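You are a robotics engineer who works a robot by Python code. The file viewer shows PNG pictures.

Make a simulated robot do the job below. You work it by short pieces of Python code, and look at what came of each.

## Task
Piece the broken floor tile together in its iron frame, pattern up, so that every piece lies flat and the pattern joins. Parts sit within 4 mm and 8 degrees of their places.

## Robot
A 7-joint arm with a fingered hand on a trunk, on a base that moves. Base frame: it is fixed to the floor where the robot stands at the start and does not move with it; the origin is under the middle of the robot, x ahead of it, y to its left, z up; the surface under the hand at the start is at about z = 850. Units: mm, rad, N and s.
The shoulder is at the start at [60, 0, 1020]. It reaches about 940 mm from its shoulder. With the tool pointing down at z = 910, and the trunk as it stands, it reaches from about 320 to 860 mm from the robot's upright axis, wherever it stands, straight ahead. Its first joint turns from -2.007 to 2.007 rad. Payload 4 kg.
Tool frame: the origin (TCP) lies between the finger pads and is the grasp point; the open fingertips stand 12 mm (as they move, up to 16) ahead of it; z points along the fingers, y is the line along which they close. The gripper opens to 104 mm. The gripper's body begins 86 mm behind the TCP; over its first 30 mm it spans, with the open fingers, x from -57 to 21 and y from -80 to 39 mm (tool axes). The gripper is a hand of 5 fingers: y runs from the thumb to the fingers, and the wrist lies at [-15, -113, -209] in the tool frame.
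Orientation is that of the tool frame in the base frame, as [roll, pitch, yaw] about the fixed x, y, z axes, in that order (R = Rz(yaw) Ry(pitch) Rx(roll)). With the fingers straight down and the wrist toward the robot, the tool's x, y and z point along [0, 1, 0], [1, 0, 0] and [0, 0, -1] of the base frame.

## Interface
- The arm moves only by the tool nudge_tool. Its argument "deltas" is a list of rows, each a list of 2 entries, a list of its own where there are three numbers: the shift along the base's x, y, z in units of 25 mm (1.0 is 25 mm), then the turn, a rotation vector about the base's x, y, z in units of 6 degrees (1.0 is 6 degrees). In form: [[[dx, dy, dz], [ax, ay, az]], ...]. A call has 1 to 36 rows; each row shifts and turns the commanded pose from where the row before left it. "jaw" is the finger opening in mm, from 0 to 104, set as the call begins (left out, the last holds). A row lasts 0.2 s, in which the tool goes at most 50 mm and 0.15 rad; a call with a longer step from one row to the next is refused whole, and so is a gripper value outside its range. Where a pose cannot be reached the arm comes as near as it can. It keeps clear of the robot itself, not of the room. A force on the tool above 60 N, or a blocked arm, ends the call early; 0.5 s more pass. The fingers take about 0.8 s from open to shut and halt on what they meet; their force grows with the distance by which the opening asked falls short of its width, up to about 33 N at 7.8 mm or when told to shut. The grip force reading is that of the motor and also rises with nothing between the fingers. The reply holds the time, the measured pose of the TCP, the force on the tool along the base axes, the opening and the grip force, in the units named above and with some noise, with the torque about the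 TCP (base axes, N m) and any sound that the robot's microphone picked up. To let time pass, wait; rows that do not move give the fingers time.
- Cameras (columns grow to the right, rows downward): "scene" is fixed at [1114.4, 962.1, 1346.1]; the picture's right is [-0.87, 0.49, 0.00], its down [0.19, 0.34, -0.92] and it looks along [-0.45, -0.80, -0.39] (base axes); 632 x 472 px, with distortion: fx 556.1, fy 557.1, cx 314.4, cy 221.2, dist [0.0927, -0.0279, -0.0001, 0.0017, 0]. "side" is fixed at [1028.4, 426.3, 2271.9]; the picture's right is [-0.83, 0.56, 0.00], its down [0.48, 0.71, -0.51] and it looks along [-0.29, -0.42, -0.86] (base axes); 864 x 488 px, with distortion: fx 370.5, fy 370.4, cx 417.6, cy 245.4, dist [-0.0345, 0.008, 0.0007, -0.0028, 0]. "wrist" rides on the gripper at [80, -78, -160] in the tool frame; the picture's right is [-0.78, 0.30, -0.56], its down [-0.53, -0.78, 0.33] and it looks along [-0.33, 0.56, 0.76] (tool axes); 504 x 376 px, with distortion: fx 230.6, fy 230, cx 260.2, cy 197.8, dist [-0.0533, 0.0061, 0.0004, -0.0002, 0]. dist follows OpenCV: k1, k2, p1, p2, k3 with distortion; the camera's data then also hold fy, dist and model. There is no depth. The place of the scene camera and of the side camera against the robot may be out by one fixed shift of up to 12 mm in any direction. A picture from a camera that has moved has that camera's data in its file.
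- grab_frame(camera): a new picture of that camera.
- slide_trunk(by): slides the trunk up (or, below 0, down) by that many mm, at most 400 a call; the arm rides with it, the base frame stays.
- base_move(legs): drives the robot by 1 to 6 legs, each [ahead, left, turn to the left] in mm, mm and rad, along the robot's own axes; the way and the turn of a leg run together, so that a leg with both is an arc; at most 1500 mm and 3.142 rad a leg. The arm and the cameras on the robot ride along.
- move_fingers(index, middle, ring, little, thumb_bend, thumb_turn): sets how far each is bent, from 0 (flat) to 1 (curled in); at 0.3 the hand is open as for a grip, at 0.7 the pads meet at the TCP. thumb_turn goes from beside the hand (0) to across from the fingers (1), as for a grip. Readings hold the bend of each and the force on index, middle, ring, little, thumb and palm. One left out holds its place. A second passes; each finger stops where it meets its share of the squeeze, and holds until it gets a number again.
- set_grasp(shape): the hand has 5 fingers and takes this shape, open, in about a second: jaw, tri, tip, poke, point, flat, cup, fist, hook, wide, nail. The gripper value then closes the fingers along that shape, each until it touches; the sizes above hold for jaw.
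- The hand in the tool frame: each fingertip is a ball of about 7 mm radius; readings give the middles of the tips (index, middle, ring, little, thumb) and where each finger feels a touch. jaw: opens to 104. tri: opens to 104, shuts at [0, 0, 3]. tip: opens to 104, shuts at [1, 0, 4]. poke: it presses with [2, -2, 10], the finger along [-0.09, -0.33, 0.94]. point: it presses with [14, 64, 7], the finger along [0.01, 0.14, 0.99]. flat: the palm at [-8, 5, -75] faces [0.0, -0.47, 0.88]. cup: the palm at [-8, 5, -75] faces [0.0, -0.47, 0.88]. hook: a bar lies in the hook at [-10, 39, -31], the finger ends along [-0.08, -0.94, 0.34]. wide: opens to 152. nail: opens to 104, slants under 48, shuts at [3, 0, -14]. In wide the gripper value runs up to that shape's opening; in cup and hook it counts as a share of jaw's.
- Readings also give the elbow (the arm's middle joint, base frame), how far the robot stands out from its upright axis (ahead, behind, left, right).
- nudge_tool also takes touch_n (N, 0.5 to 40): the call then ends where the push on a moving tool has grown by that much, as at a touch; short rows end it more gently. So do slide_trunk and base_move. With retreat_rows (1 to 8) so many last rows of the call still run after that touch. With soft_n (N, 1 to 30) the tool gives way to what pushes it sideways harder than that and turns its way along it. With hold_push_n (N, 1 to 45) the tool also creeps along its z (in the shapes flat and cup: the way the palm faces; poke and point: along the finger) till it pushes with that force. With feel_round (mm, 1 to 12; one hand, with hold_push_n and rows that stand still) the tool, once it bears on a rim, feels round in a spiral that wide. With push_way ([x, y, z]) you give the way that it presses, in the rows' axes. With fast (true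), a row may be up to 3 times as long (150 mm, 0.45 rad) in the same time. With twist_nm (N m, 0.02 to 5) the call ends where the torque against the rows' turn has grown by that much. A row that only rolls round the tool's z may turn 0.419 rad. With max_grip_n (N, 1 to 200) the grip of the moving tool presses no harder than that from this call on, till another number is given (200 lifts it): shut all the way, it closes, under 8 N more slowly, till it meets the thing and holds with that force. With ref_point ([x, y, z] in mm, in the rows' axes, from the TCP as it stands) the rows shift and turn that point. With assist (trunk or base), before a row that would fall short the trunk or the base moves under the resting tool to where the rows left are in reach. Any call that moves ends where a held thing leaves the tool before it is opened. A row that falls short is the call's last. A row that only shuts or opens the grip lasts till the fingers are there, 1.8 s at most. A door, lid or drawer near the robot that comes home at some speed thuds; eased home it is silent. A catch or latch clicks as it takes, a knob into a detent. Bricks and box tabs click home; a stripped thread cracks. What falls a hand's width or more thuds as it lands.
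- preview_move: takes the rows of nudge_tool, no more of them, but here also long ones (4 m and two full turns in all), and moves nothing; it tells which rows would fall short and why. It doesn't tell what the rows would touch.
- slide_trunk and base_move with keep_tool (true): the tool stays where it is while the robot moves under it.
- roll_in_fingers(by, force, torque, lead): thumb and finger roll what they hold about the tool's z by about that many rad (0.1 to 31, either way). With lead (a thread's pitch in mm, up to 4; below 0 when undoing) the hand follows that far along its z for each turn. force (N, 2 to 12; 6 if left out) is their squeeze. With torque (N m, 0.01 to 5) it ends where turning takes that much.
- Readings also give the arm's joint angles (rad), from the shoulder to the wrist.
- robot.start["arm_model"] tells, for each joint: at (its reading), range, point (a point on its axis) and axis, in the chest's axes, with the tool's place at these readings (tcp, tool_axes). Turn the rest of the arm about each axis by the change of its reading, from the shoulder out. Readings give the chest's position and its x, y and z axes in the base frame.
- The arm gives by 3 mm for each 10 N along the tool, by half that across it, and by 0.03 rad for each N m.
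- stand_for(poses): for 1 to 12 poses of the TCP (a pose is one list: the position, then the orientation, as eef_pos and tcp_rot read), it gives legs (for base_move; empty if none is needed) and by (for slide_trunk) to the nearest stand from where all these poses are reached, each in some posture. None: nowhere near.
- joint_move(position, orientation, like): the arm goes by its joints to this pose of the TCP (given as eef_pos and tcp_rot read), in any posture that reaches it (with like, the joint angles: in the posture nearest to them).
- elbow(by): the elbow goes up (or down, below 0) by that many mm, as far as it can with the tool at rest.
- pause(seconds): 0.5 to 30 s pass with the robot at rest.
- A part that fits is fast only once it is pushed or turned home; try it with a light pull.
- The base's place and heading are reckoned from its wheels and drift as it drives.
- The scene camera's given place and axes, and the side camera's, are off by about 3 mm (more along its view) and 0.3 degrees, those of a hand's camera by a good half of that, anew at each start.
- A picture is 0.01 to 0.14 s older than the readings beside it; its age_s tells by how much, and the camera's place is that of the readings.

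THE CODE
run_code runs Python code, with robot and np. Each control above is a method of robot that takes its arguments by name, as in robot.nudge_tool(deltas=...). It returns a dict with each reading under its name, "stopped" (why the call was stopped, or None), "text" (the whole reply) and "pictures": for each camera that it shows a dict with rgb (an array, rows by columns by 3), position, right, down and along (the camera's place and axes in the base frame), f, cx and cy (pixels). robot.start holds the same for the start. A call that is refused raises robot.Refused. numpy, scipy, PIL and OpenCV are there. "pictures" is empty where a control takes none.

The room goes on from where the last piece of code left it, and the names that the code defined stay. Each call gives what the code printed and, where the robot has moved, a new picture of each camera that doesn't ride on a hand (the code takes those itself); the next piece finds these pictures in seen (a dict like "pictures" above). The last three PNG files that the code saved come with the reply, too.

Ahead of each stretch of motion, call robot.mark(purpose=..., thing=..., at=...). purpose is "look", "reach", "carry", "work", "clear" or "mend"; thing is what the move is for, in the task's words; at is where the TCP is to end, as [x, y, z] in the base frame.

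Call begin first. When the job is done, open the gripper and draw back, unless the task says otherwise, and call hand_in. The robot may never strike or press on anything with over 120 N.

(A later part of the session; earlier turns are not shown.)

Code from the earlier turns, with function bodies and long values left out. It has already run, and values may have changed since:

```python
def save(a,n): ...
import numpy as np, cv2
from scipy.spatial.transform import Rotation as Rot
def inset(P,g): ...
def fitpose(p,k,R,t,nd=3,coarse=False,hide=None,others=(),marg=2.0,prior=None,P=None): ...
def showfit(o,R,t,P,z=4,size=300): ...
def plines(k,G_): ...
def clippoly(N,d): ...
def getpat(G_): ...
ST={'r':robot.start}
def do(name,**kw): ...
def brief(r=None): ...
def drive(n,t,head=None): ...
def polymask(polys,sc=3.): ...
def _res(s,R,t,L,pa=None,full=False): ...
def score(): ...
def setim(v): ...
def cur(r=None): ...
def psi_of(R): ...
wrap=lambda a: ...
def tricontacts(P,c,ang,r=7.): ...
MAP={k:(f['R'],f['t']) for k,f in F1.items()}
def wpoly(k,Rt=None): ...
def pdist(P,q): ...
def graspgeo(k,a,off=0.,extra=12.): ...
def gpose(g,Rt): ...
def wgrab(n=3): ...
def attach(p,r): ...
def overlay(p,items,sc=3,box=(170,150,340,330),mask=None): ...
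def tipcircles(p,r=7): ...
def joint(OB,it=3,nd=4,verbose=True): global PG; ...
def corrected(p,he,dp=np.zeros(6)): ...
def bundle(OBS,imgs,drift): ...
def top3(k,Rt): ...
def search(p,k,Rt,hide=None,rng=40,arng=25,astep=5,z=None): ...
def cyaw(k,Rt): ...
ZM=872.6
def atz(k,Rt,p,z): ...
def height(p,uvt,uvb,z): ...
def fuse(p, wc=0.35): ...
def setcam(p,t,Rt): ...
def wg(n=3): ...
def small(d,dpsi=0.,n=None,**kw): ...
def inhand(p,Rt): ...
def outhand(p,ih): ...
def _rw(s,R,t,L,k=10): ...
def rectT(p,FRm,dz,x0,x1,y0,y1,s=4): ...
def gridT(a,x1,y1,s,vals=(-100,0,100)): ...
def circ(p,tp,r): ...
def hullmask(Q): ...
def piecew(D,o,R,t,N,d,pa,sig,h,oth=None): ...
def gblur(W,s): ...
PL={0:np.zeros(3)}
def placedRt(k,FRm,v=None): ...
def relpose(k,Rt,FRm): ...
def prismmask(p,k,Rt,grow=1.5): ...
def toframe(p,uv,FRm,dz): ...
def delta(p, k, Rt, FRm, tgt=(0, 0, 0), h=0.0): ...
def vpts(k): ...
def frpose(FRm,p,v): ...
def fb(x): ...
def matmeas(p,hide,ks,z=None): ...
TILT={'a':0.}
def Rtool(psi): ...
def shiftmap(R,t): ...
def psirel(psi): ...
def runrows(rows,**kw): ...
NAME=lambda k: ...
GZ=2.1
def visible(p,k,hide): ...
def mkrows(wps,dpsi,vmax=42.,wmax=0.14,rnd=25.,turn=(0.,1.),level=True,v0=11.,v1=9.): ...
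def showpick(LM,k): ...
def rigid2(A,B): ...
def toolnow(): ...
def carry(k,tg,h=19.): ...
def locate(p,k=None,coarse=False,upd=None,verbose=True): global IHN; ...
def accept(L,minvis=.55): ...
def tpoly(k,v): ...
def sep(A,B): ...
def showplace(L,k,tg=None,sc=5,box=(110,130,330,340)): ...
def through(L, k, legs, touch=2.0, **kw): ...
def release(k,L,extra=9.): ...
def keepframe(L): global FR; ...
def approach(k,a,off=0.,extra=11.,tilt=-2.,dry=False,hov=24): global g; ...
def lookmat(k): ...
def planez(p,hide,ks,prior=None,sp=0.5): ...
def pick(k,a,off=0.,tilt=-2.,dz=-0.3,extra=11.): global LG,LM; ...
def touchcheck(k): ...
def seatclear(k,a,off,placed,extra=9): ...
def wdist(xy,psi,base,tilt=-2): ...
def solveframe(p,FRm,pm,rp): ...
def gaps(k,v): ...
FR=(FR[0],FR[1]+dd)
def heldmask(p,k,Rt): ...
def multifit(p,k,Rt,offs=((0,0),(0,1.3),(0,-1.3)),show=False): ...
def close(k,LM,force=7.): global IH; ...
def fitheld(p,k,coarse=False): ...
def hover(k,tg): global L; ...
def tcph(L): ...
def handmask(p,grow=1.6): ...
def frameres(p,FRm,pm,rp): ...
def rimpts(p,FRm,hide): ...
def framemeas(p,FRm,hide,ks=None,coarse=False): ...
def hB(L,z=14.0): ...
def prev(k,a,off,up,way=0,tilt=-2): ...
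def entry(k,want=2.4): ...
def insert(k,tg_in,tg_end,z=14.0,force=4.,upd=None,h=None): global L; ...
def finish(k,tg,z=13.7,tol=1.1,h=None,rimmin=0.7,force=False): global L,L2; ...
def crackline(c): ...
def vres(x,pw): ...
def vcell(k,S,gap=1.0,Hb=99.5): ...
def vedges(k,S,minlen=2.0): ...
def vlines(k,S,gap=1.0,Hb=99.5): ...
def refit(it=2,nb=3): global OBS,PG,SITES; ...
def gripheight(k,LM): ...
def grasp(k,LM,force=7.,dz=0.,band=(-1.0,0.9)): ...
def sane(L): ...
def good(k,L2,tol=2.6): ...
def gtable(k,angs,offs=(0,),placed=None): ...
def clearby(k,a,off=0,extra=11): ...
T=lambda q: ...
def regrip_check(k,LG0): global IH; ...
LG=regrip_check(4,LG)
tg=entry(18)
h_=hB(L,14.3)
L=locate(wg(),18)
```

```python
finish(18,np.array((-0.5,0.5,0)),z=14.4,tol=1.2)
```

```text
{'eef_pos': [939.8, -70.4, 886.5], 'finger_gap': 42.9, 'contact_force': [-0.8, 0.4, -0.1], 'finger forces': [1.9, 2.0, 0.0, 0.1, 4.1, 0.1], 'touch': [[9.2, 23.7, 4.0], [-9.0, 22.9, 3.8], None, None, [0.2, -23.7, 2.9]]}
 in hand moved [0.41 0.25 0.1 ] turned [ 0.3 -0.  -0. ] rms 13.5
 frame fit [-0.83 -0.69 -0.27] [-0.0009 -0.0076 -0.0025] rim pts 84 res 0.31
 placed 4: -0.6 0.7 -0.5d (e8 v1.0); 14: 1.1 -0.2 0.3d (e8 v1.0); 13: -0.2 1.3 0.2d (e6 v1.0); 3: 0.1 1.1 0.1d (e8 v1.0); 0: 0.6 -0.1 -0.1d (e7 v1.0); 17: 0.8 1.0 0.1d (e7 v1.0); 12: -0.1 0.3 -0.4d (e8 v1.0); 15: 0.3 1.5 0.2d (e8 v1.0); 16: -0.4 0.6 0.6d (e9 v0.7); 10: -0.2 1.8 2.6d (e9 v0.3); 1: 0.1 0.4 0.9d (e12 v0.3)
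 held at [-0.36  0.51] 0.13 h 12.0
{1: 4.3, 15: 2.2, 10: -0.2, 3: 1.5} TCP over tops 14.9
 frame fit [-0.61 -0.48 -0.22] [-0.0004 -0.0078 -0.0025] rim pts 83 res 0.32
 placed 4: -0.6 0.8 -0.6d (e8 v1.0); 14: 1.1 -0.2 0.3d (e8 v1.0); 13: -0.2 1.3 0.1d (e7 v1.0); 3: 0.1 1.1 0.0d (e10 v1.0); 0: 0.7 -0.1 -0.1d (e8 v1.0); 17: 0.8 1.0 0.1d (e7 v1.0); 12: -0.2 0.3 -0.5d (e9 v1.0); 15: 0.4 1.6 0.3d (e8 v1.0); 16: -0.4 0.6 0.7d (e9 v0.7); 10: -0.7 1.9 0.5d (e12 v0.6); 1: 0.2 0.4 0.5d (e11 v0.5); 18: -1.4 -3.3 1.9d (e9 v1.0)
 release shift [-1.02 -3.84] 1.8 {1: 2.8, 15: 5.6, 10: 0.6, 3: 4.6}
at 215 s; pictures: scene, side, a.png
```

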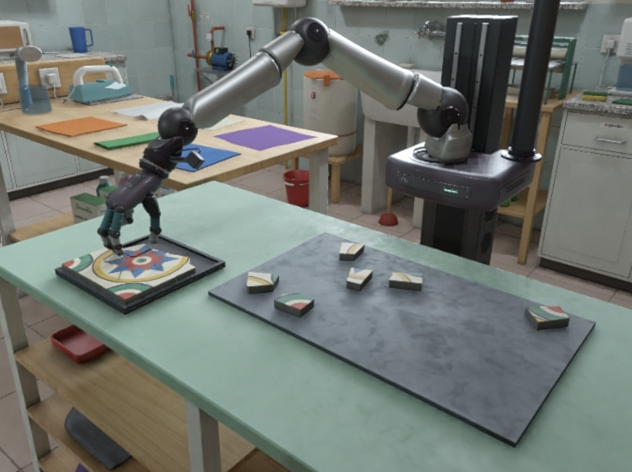

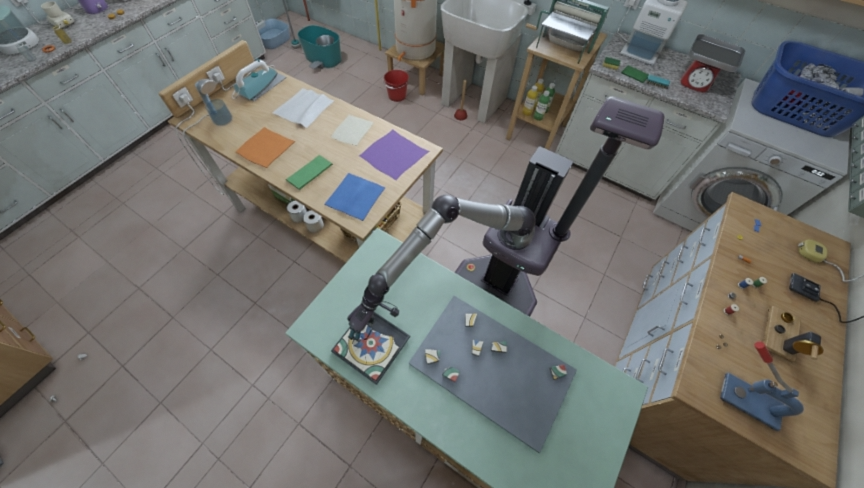

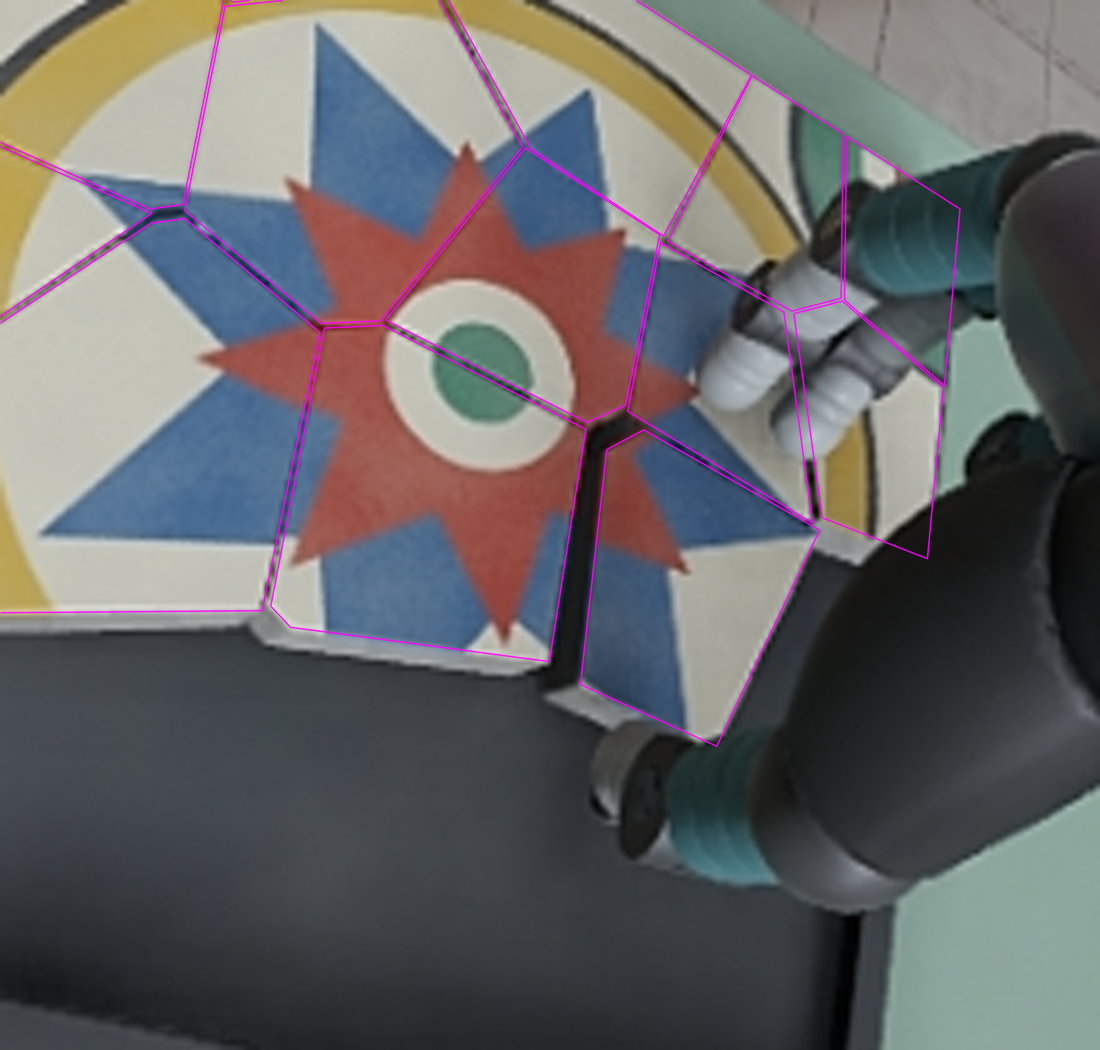

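```python
gtable(2,[256,260,264],(-4,-2,0,2))
print(FR)
```

```text
2 256 -4 w 39.0 clear 74.4 ct [(25.6, 14.0, 0.0, 19.9), (29.9, 14.0, 0.0, 1.8), (25.3, 4.8, 3.0, 23.8)] seat [np.float64(22.5), np.float64(40.4), np.float64(-17.0)] yaw -74
2 256 -2 w 38.4 clear 72.4 ct [(25.1, 14.0, 0.0, 21.9), (29.4, 14.0, 0.0, 3.9), (25.1, 4.8, 3.0, 23.9)] seat [np.float64(20.5), np.float64(38.3), np.float64(-17.0)] yaw -74
2 256 0 w 37.7 clear 70.5 ct [(24.6, 14.0, 0.0, 24.0), (28.9, 14.0, 0.0, 6.0), (24.9, 4.8, 3.0, 21.9)] seat [np.float64(18.5), np.float64(36.3), np.float64(-17.0)] yaw -74
2 256 2 w 37.0 clear 68.5 ct [(24.1, 14.0, 0.0, 22.4), (28.4, 14.0, 0.0, 8.0), (24.8, 4.8, 3.0, 19.9)] seat [np.float64(16.5), np.float64(34.2), np.float64(-17.0)] yaw -74
2 260 -4 w 38.8 clear 76.7 ct [(25.5, 10.0, 0.0, 21.7), (28.6, 10.0, 0.0, 3.9), (25.8, 8.8, 3.0, 22.0)] seat [np.float64(20.9), np.float64(38.4), np.float64(-17.0)] yaw -70
2 260 -2 w 38.2 clear 74.7 ct [(25.2, 10.0, 0.0, 23.7), (28.3, 10.0, 0.0, 5.9), (25.5, 8.8, 3.0, 24.1)] seat [np.float64(18.9), np.float64(36.4), np.float64(-17.0)] yaw -70
2 260 0 w 37.5 clear 72.8 ct [(24.8, 10.0, 0.0, 22.7), (27.9, 10.0, 0.0, 8.0), (25.2, 8.8, 3.0, 23.7)] seat [np.float64(16.9), np.float64(34.4), np.float64(-17.0)] yaw -70
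2 260 2 w 36.9 clear 70.8 ct [(24.5, 10.0, 0.0, 20.6), (27.5, 10.0, 0.0, 10.0), (24.9, 8.8, 3.0, 21.6)] seat [np.float64(14.9), np.float64(32.4), np.float64(-17.0)] yaw -70
2 264 -4 w 38.9 clear 79.0 ct [(25.6, 6.0, 0.0, 23.5), (27.4, 6.0, 0.0, 5.9), (26.4, 12.8, 3.0, 20.2)] seat [np.float64(19.2), np.float64(36.6), np.float64(-16.9)] yaw -66
2 264 -2 w 38.3 clear 77.0 ct [(25.4, 6.0, 0.0, 22.9), (27.2, 6.0, 0.0, 7.9), (26.0, 12.8, 3.0, 22.2)] seat [np.float64(17.2), np.float64(34.6), np.float64(-16.9)] yaw -66
2 264 0 w 37.6 clear 75.0 ct [(25.2, 6.0, 0.0, 20.9), (27.0, 6.0, 0.0, 9.9), (25.5, 12.8, 3.0, 24.3)] seat [np.float64(15.3), np.float64(32.6), np.float64(-16.9)] yaw -66
2 264 2 w 36.9 clear 73.0 ct [(25.0, 6.0, 0.0, 18.9), (26.8, 6.0, 0.0, 11.9), (25.1, 12.8, 3.0, 23.4)] seat [np.float64(13.3), np.float64(30.6), np.float64(-16.9)] yaw -66
(array([[ 0.93213041, -0.36212277,  0.        ],
       [ 0.36212277,  0.93213041,  0.        ],
       [ 0.        ,  0.        ,  1.        ]]), array([942.99781466, -22.61315729, 872.32526095]))
at 215 s; pictures: none, as the robot has not moved
```

```python
def pvplace(k,a,off,tilt=0.,h=11):
    g_=graspgeo(k,a,off,11); TILT['a']=np.radians(tilt)
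    pg,psi=gpose(g_,MAP[k]); pg[2]=ZM+GZ
    pp,psp=gpose(g_,placedRt(k,FR,np.zeros(3))); pp[2]=ZM+GZ+h
    p,R=cur(); d1=psirel(psi)-psirel(psi_of(R)); d2=psirel(psp)-psirel(psi)
    tl=Rot.from_matrix(Rtool(psi_of(R))@R.T).as_rotvec()
    up=np.array([0,0,45.]); rows=[]
    def row(d,a,t=np.zeros(3)): rows.append([(np.array(d)/25).tolist(),(np.degrees(np.array([0,0,a])+t)/6).tolist()])
    row(up,0,tl)
    for i in range(6): row((pg+up-p-up)/6,d1/6)
    row(-up,0); row(up,0)
    for i in range(8): row((pp-pg)/8,d2/8)
    row(-up,0)
    print(k,a,'pick yaw',round(np.degrees(psirel(psi))),'place yaw',round(np.degrees(psirel(psp))),np.round(pp),robot.preview_move(deltas=rows)['text'][:600])
pvplace(2,261,0); pvplace(2,81,0); pvplace(2,0,-2,-2)
```

```text
2 261 pick yaw -69 place yaw -99 [ 950. -107.  886.] every row is in reach
fingertips at the last pose, as now bent (base frame): [[967.0, -138.0, 882.0], [950.0, -142.0, 881.0], [925.0, -107.0, 942.0], [914.0, -106.0, 947.0], [943.0, -71.0, 883.0]]
2 81 pick yaw 111 place yaw 81 [ 950. -107.  886.] would fall short: row 16, 17, 18 (row 16: joint 4 at its end (1 is at the shoulder); short by 53.0 mm and 0.07 rad; no clear posture reaches the last pose from here; it does with the base 200.0 mm ahead and 0.0 to the left; with assist the robot looks for a place from which the rows are in reach)
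fingertips at the last pose, as now bent (base frame): [[935.0, -74.0, 882.0], [952.0, -70.0, 881.0], [977.0, -106.0, 942.0], [988.0, -106.0, 947.0], [959.0, -141.0, 883.0]]
2 0 pick yaw 30 place yaw 0 [ 953. -107.  886.] every row is in reach
fingertips at the last pose, as now bent (base frame): [[983.0, -86.0, 883.0], [989.0, -103.0, 883.0], [956.0, -133.0, 942.0], [957.0, -145.0, 947.0], [920.0, -120.0, 881.0]]
at 215 s; pictures: scene, side
```

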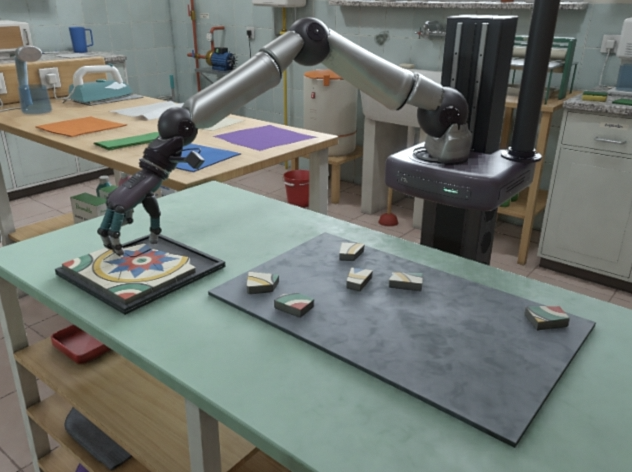

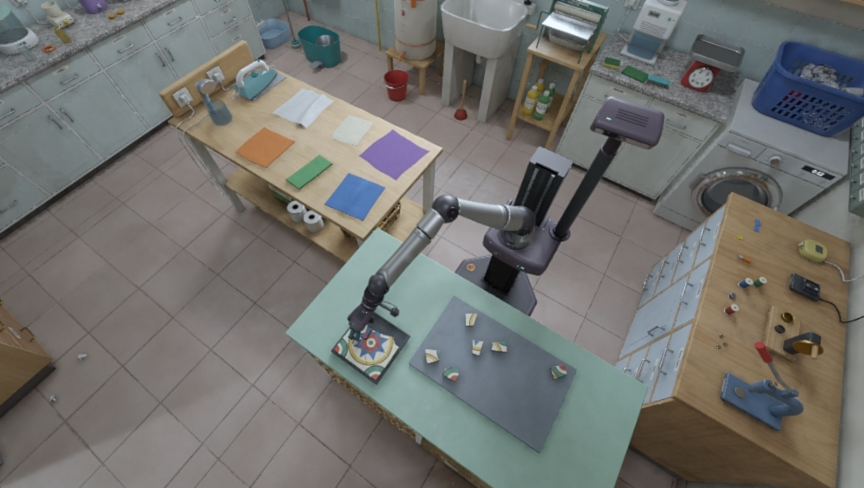

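```python
pick(2,263,2,tilt=0,dz=0.7); print(LG and LG['ok'])
```

```text
piece 2 w 36.9 open 50.0 clear 72.5 turn -59 yaw -67
found 2 match 0.93 rms 5.6 moved [-0.1 -0.7  0.  -0.1]
 others [(5, [-0.6, 0.3]), (9, [-0.4, -0.3]), (11, [-0.2, 0.1])] 
 plane 872.38 [[872.6, 0.5], [872.8, 0.6], [871.1, 0.5], [872.5, 0.9], [872.0, 0.7]]
 clear now 74.8
descend [ -2.6  -3.5 -23.2] -0.1
 height error -0.0
{'finger_gap': 34.2, 'finger forces': [2.9, 3.2, 0.1, 0.0, 6.2, 0.0], 'mean force': [0.21, 0.01, -0.03]}
 at grip moved [-0.2  0.7 -0.5  0.6] rms 9.1 plane 872.1 4 TCP over top 2.92 touch [(-0.2, -2.2), (-0.1, -1.1), (-0.3, -0.0)]
True
at 222 s; pictures: scene, side, a.png
```

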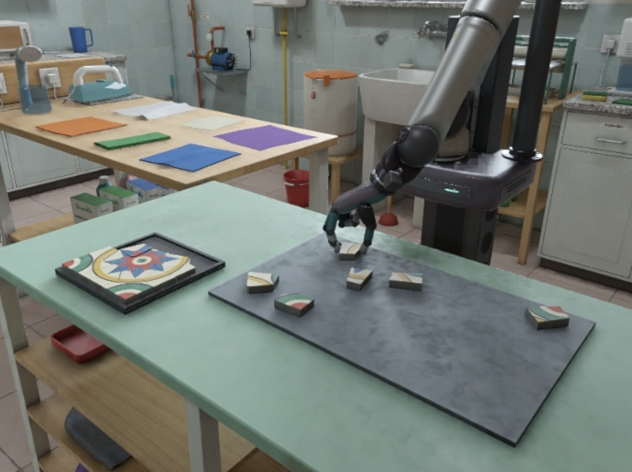

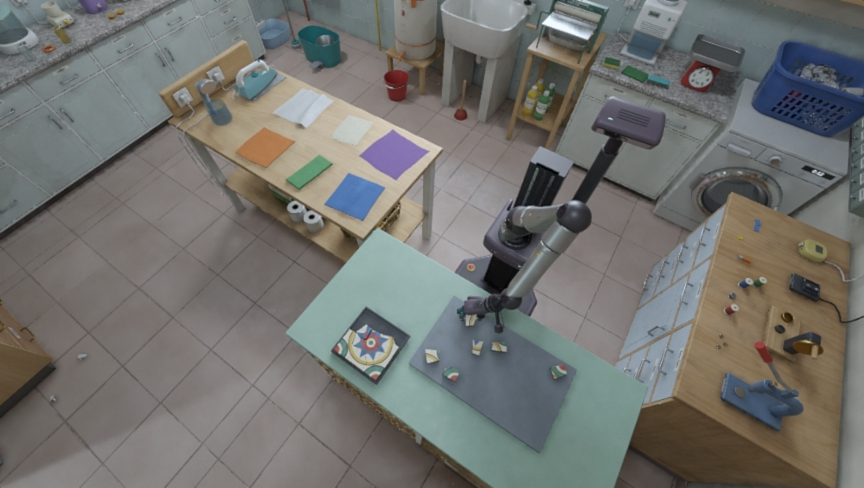

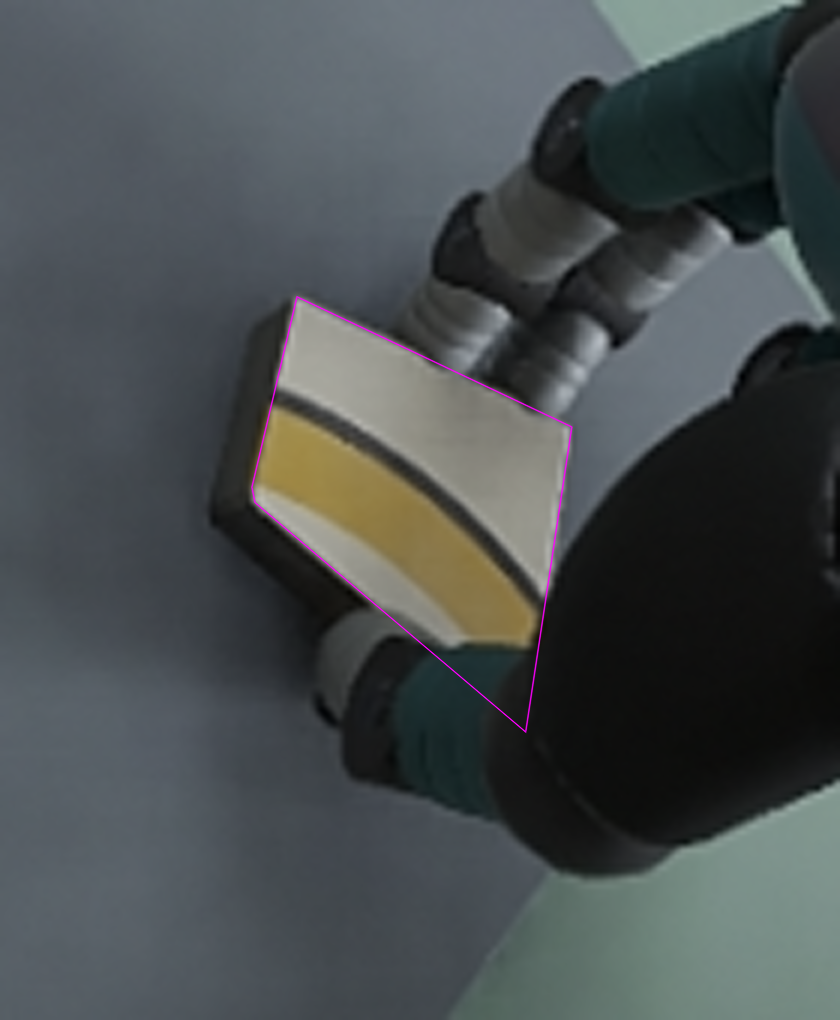

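```python
tg=entry(2,want=2.8); print(tg,gaps(2,tg))
hover(2,tg)
```

```text
(np.float64(-2.25), np.float64(-5.75), 0.0) {1: 3.8, 10: 6.5, 18: 2.8, 'right': -4.2}
carry turn -31 to yaw -98
{'eef_pos': [948.3, -112.0, 895.0], 'finger_gap': 33.9, 'finger forces': [2.8, 3.8, 0.1, 0.0, 6.5, 0.0], 'joint angles': [0.22, 1.339, -0.525, 0.433, -0.126, 1.271, 1.417]}
 in hand moved [-0.49 -0.47 -0.01] turned [0.4 0.1 0.1] rms 11.4
 frame fit [-2.3   0.94  0.75] [-0.     -0.0051 -0.0011] rim pts 60 res 0.47
 placed 12: -0.3 0.3 -0.4d (e8 v0.8); 16: -0.4 0.6 0.3d (e8 v1.0); 15: 0.3 1.6 0.3d (e9 v1.0); 7: -0.1 0.6 0.2d (e6 v1.0); 3: 0.0 1.3 0.2d (e8 v0.6); 10: -0.5 1.9 0.7d (e6 v1.0); 1: 0.3 0.2 0.2d (e8 v1.0); 18: -1.4 -3.3 1.9d (e9 v0.9); 13: -0.8 1.3 0.7d (e6 v0.0)
 held at [-1.11 -5.52] -0.37 h 19.25
{1: 2.7, 10: 6.1, 18: 2.1, 'right': -4.2} {1: 3.9, 10: 6.5, 18: 2.8, 'right': -4.2} TCP over tops 22.2
at 227 s; pictures: scene, side, a.png
```

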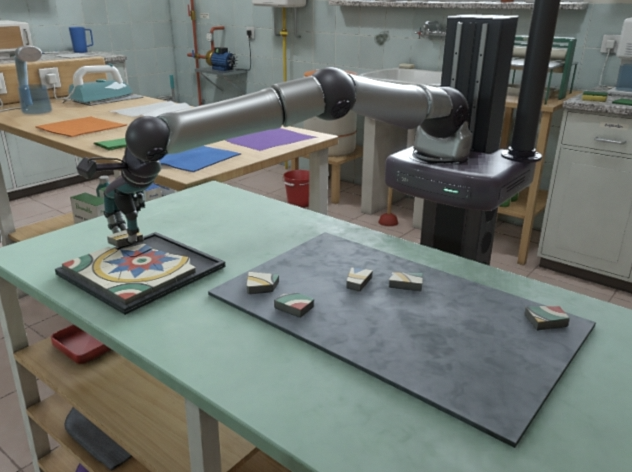

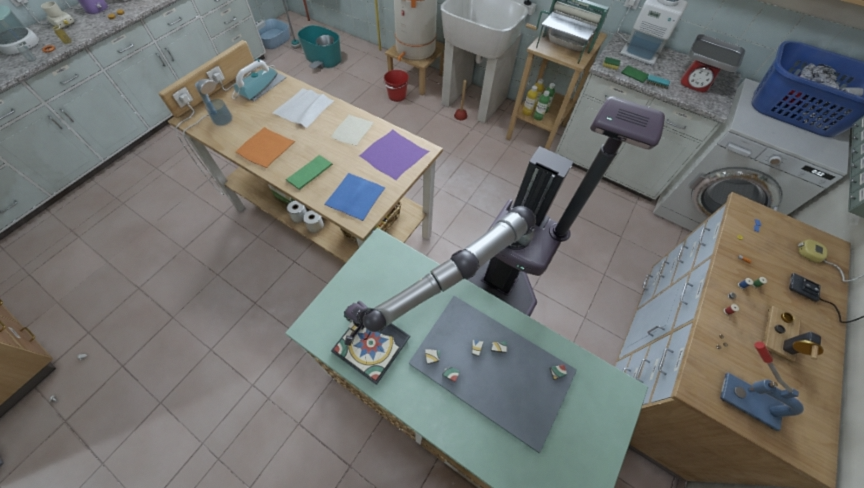

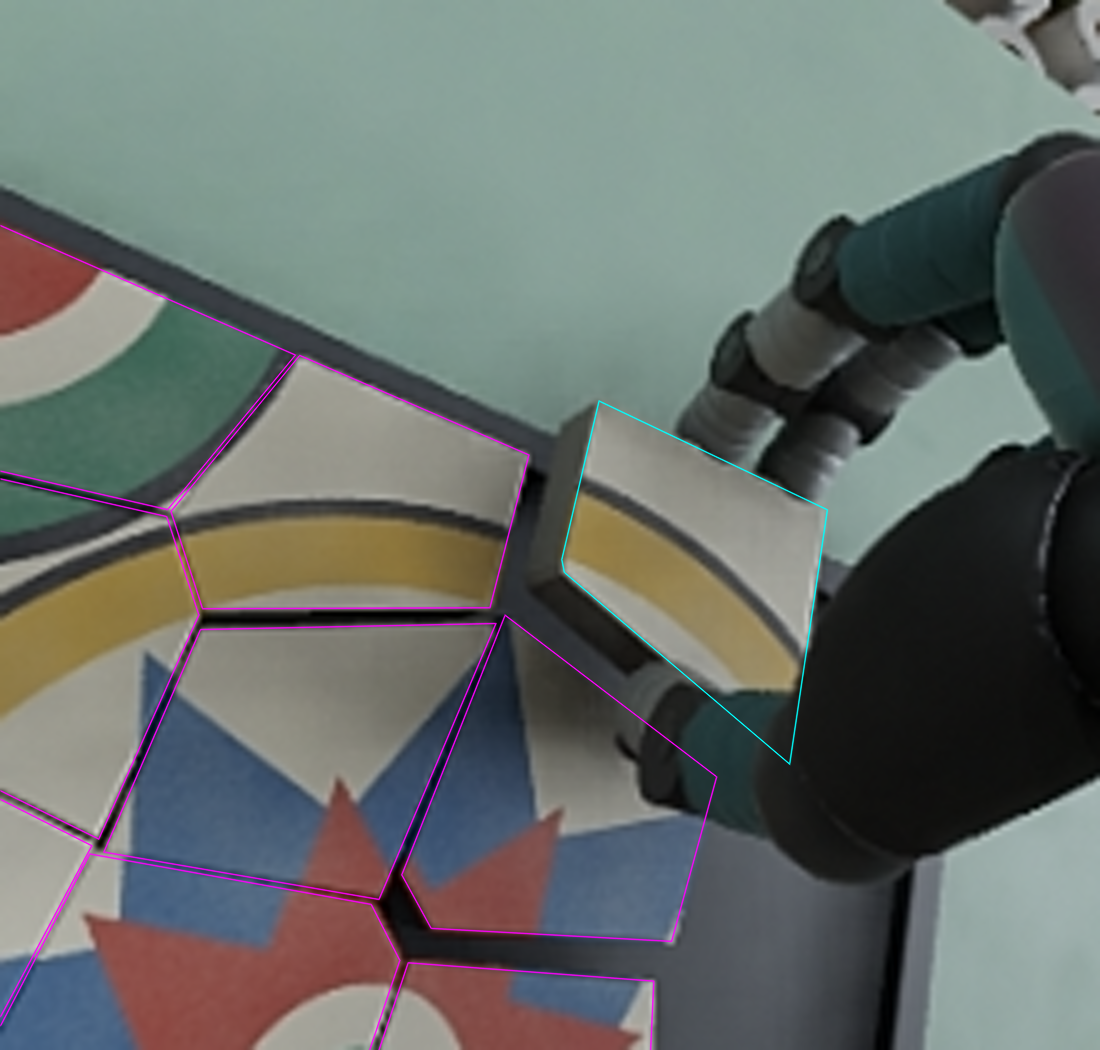

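```python
h_=hB(L,14.3)
r=through(L,2,[((-1.9,-5.6,0),16.5,1),((-1.9,-5.4,0),h_,2),((-1.5,-4.0,0),h_,1)],touch=2.0,max_grip_n=5)
L=locate(wg(),2,upd=[18]); accept(L); keepframe(L); print(gaps(2,L['v']),'TCP over tops',round(tcph(L),1)); save(showplace(L,2),'a.png')
```

```text
{'eef_pos': [949.5, -113.3, 887.0], 'finger_gap': 34.3, 'contact_force': [-1.2, 0.1, -0.4], 'finger forces': [1.9, 2.9, 0.1, 0.0, 4.9, 0.0], 'touch': [[8.2, 16.3, 4.1], [-10.4, 18.5, 3.3], None, None, [-0.9, -21.2, 3.6]]}
 in hand moved [-0.27 -0.81  0.15] turned [-0.2  0.2  0.5] rms 11.3
 frame fit [-0.55  0.14 -0.43] [ 0.0008 -0.0007 -0.0047] rim pts 59 res 0.31
 placed 16: -0.3 0.6 0.3d (e9 v1.0); 15: 0.3 1.6 0.2d (e8 v0.9); 7: -0.1 0.5 0.5d (e6 v1.0); 10: -0.5 1.8 0.8d (e7 v1.0); 3: -0.1 1.3 0.1d (e8 v0.6); 1: 0.4 0.2 0.3d (e7 v1.0); 13: -0.9 1.2 0.8d (e7 v0.0); 18: -1.6 -3.4 1.7d (e10 v0.9)
 held at [-1.17 -5.89] -0.15 h 12.56
{1: 2.9, 10: 6.3, 18: 2.5, 'right': -4.5} TCP over tops 15.6
at 228 s; pictures: scene, side, a.png
```

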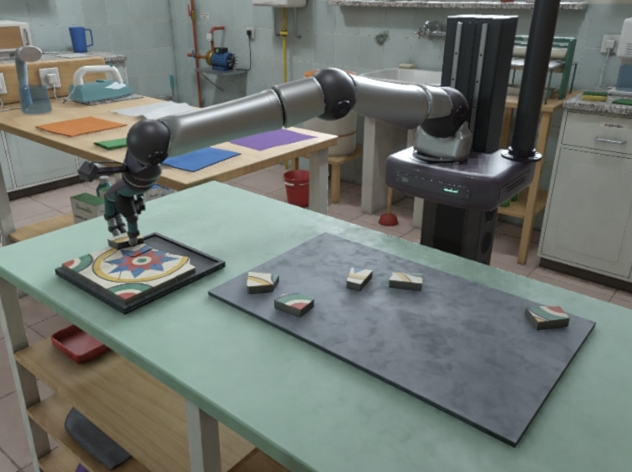

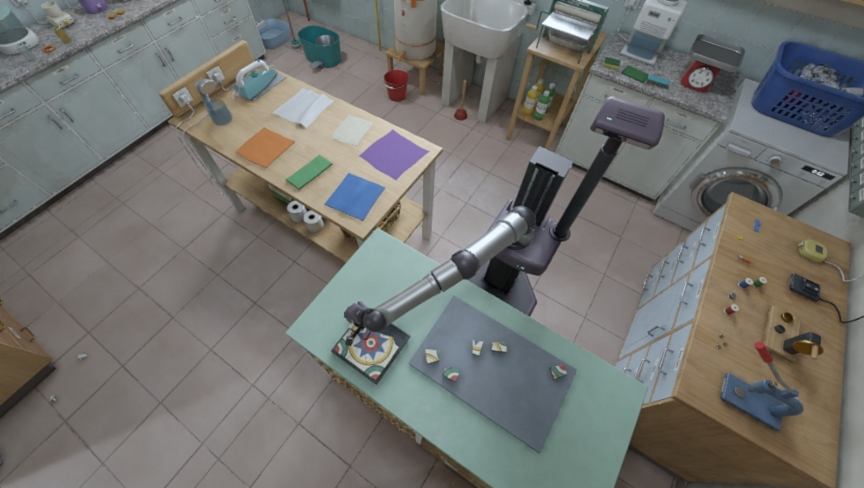

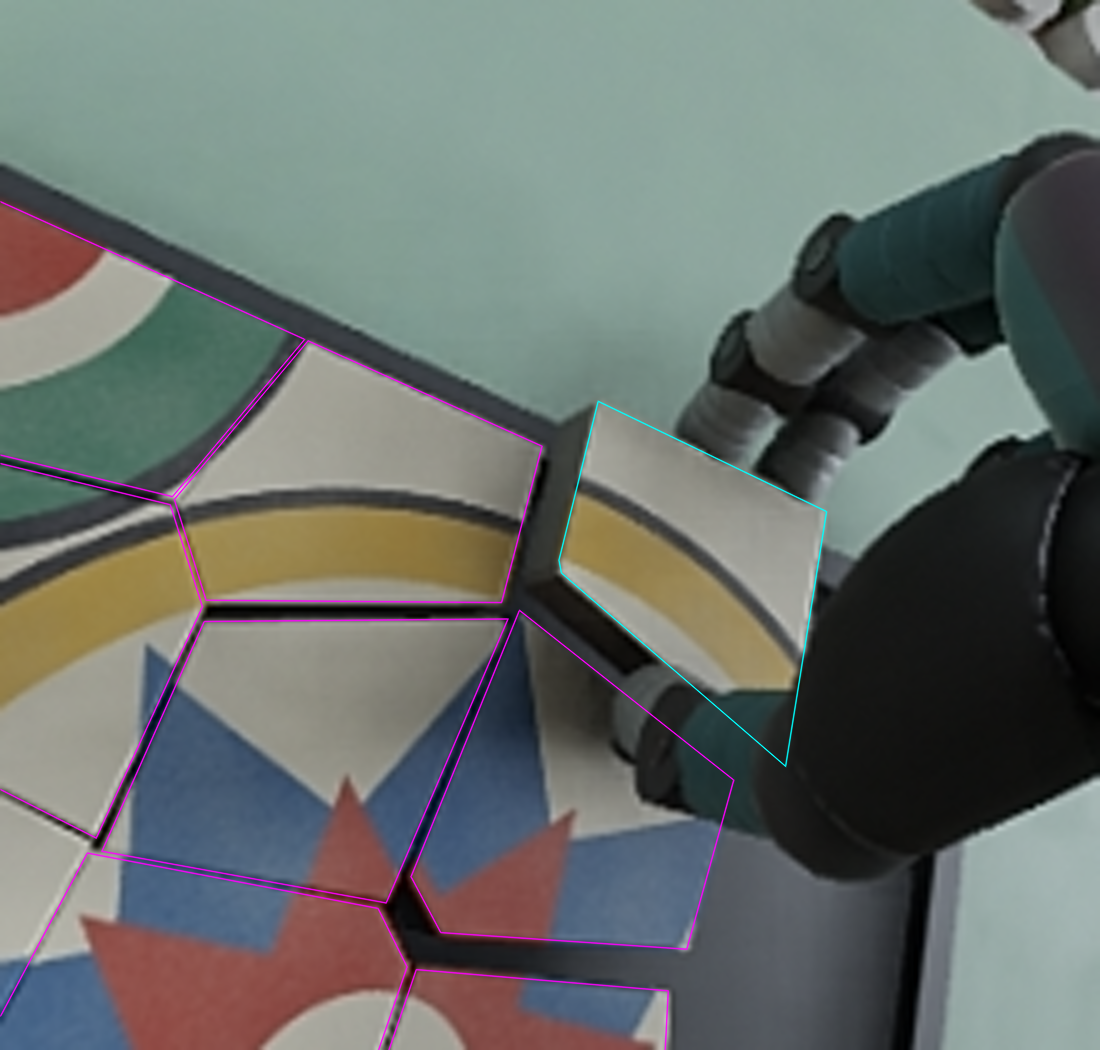

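```python
h_=hB(L,14.0)
robot.mark(purpose='carry',thing=NAME(2),at=(np.array(ST['r']['eef_pos'])+[-1.5,6.5,-1.6]).tolist())
r=through(L,2,[((-1.2,-5.0,0),h_,1),((-0.2,0.7,0),h_,3)],touch=2.5)
L=locate(wg(),2,upd=[18]); accept(L); keepframe(L); print(gaps(2,L['v']),'TCP over tops',round(tcph(L),1)); save(showplace(L,2),'a.png')
```

```text
{'eef_pos': [947.2, -104.5, 887.0], 'finger_gap': 34.2, 'contact_force': [0.7, -1.9, 0.3], 'finger forces': [2.0, 3.3, 0.1, 0.0, 5.2, 0.1], 'touch': [[7.9, 16.7, 3.7], [-10.0, 18.8, 4.1], None, None, [-1.1, -21.4, 4.3]]}
 in hand moved [-0.34 -0.7   0.11] turned [-0.1  0.3  0.3] rms 11.4
 frame fit [-1.05  1.09  0.34] [ 0.0004 -0.0023 -0.0033] rim pts 61 res 0.27
 placed 12: -0.3 0.3 -0.4d (e8 v0.8); 16: -0.4 0.6 0.3d (e9 v1.0); 15: 0.3 1.6 0.2d (e8 v1.0); 3: -0.1 1.3 0.1d (e7 v0.8); 7: -0.1 0.5 0.5d (e6 v1.0); 10: -0.4 1.8 1.0d (e6 v1.0); 1: 0.5 0.2 0.4d (e7 v1.0); 13: -0.7 1.4 0.5d (e6 v0.1); 18: -8.4 -17.5 7.9d (e12 v0.3)
 held at [0.01 1.21] -0.05 h 11.03
{1: 1.3, 10: 0.0, 18: -4.6, 'right': 2.7} TCP over tops 14.1
at 229 s; pictures: scene, side, a.png
```

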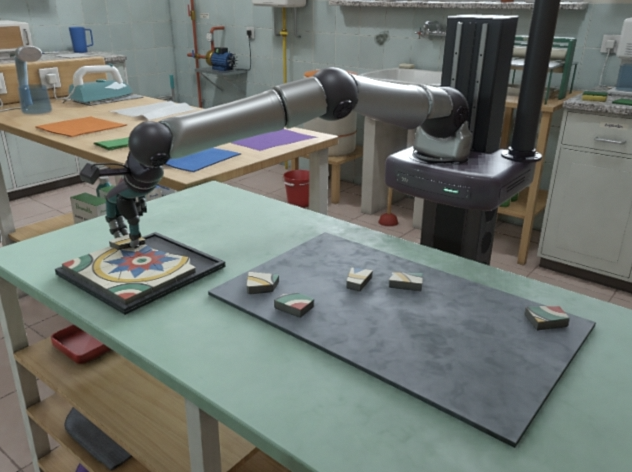

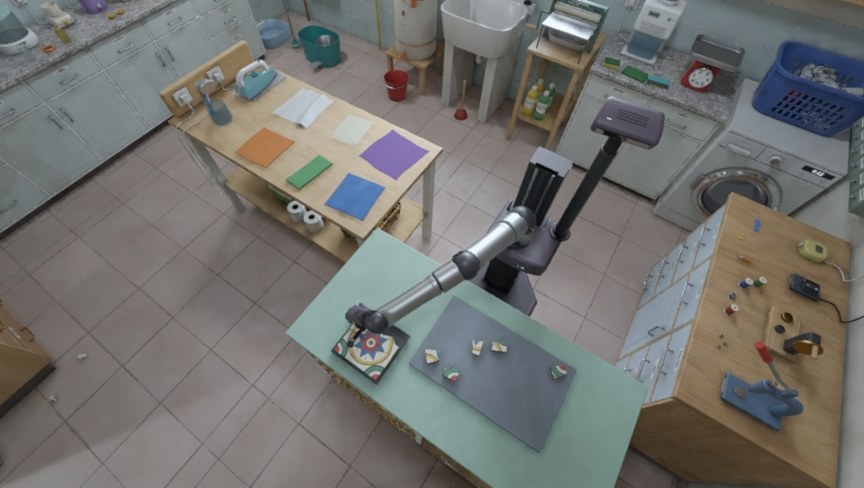

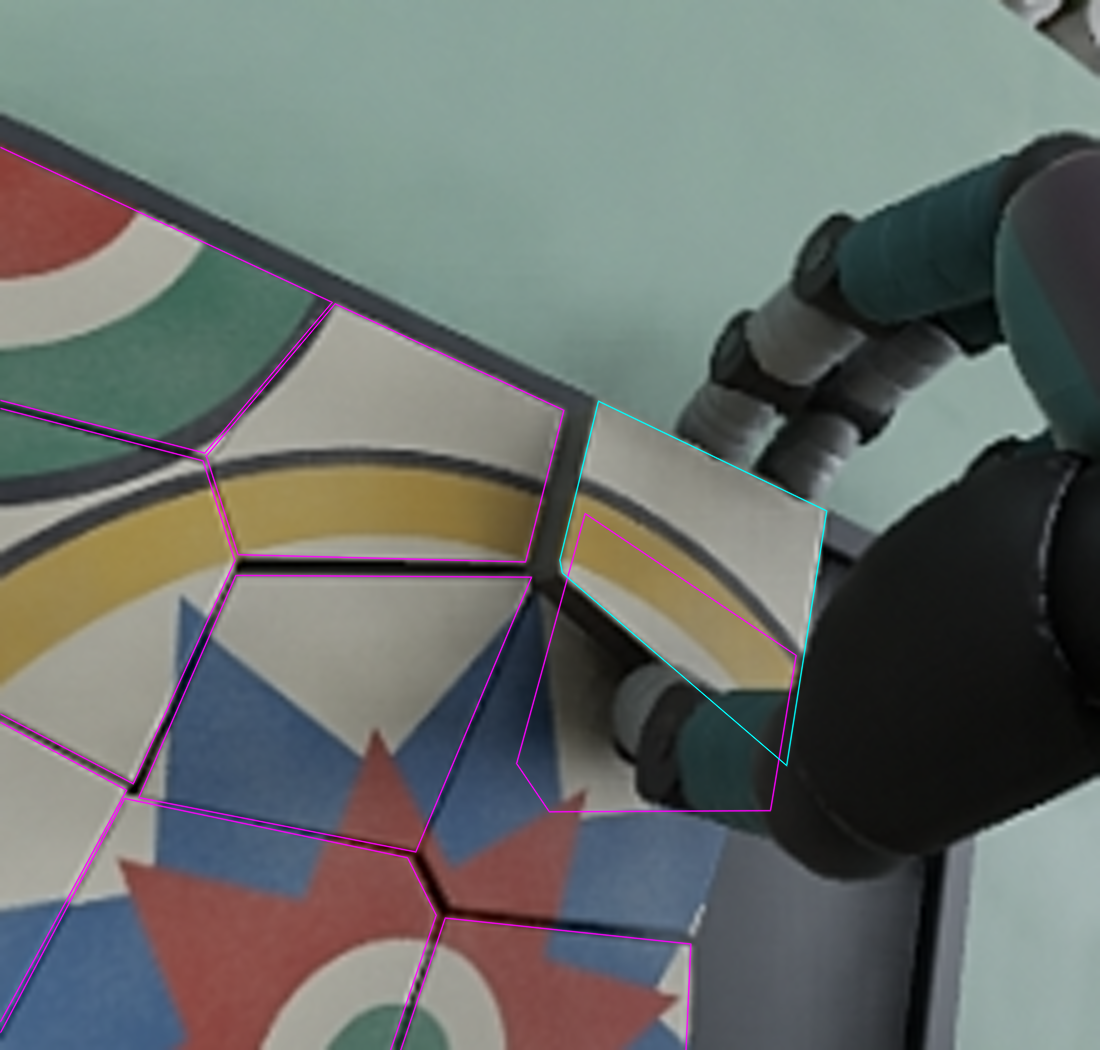

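```python
PL[18]=np.array([-0.7,0.5,0.])
L=locate(wg(),2); accept(L); keepframe(L); print(gaps(2,L['v']),gaps(18,PL[18]),'TCP over tops',round(tcph(L),1)); save(showplace(L,2),'a.png')
```

```text
in hand moved [-0.34 -0.7   0.11] turned [-0.1  0.3  0.3] rms 11.5
 frame fit [-0.67  0.98  0.28] [ 0.     -0.0024 -0.0033] rim pts 61 res 0.27
 placed 12: -0.3 0.3 -0.4d (e8 v0.8); 16: -0.4 0.6 0.3d (e9 v1.0); 15: 0.3 1.7 0.3d (e8 v1.0); 3: -0.1 1.3 0.1d (e7 v0.8); 7: -0.1 0.5 0.5d (e6 v1.0); 10: -0.4 1.8 1.0d (e6 v1.0); 1: 0.5 0.2 0.4d (e8 v1.0); 13: -0.7 1.4 0.5d (e6 v0.1); 18: -0.6 0.6 0.1d (e10 v0.8)
 held at [0.02 1.2 ] -0.04 h 11.05
{1: 1.3, 10: 0.0, 18: 0.2, 'right': 2.7} {1: 4.5, 15: 2.4, 10: 0.8, 3: 1.6} TCP over tops 14.1
at 229 s; pictures: a.png
```

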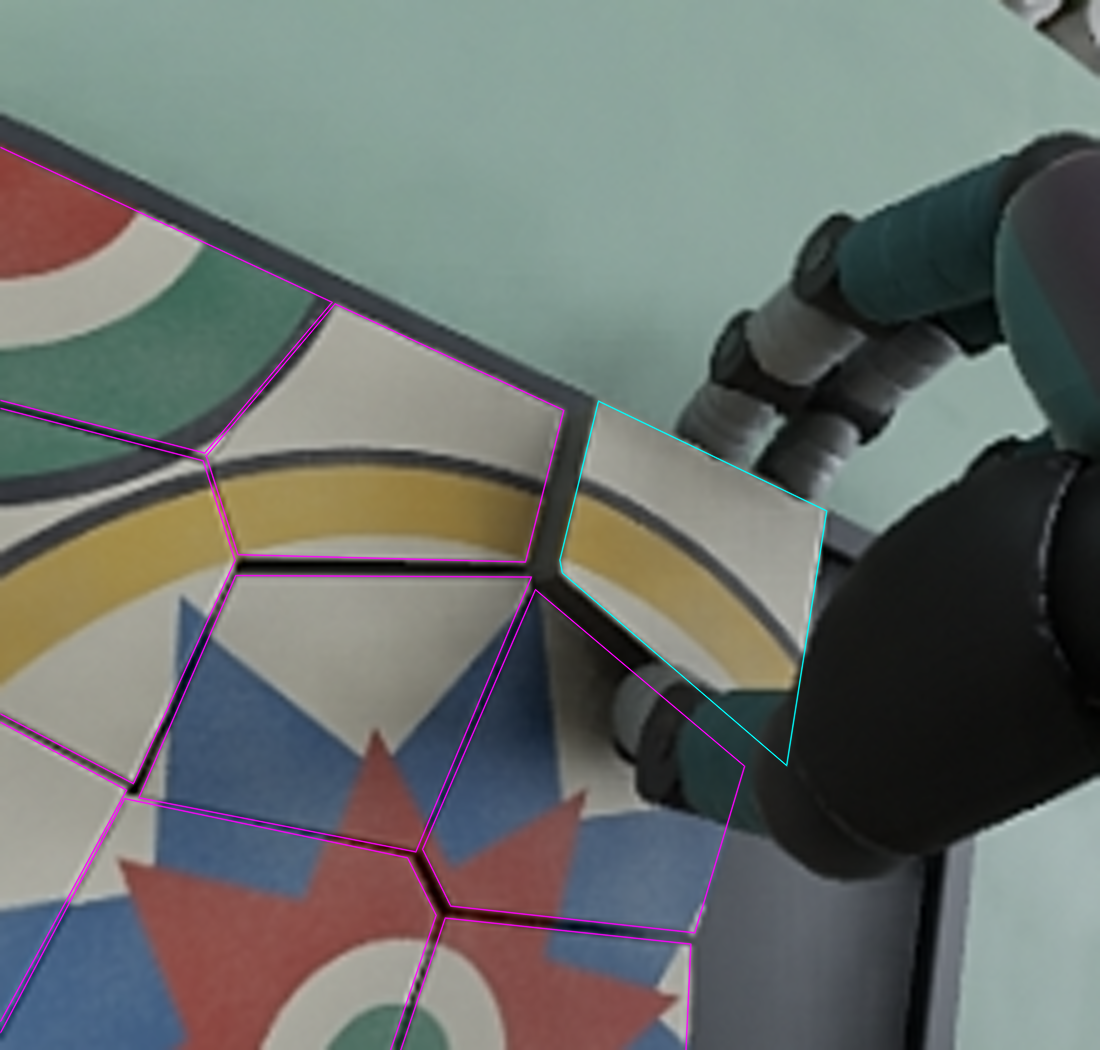

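```python
finish(2,None)
```

```text
{1: 1.3, 10: 0.0, 18: 0.2, 'right': 2.7} TCP over tops 14.1
 frame fit [-0.38  0.62  0.25] [-0.0001 -0.0032 -0.0038] rim pts 68 res 0.36
 placed 12: -0.3 0.3 -0.4d (e7 v0.8); 16: -0.3 0.6 0.3d (e9 v1.0); 15: 0.3 1.6 0.3d (e8 v1.0); 3: -0.1 1.3 0.1d (e6 v0.8); 7: -0.1 0.5 0.5d (e6 v1.0); 10: -0.5 1.9 1.0d (e8 v1.0); 1: 0.5 0.2 0.4d (e12 v1.0); 13: -0.7 1.4 0.5d (e6 v0.1); 18: -0.4 0.9 0.4d (e8 v0.7); 2: -3.4 2.8 0.8d (e7 v0.9)
 release shift [-3.42  1.64] 0.9 {1: 4.5, 10: 3.0, 18: -0.0, 'right': 4.0}
at 230 s; pictures: scene, side, a.png
```

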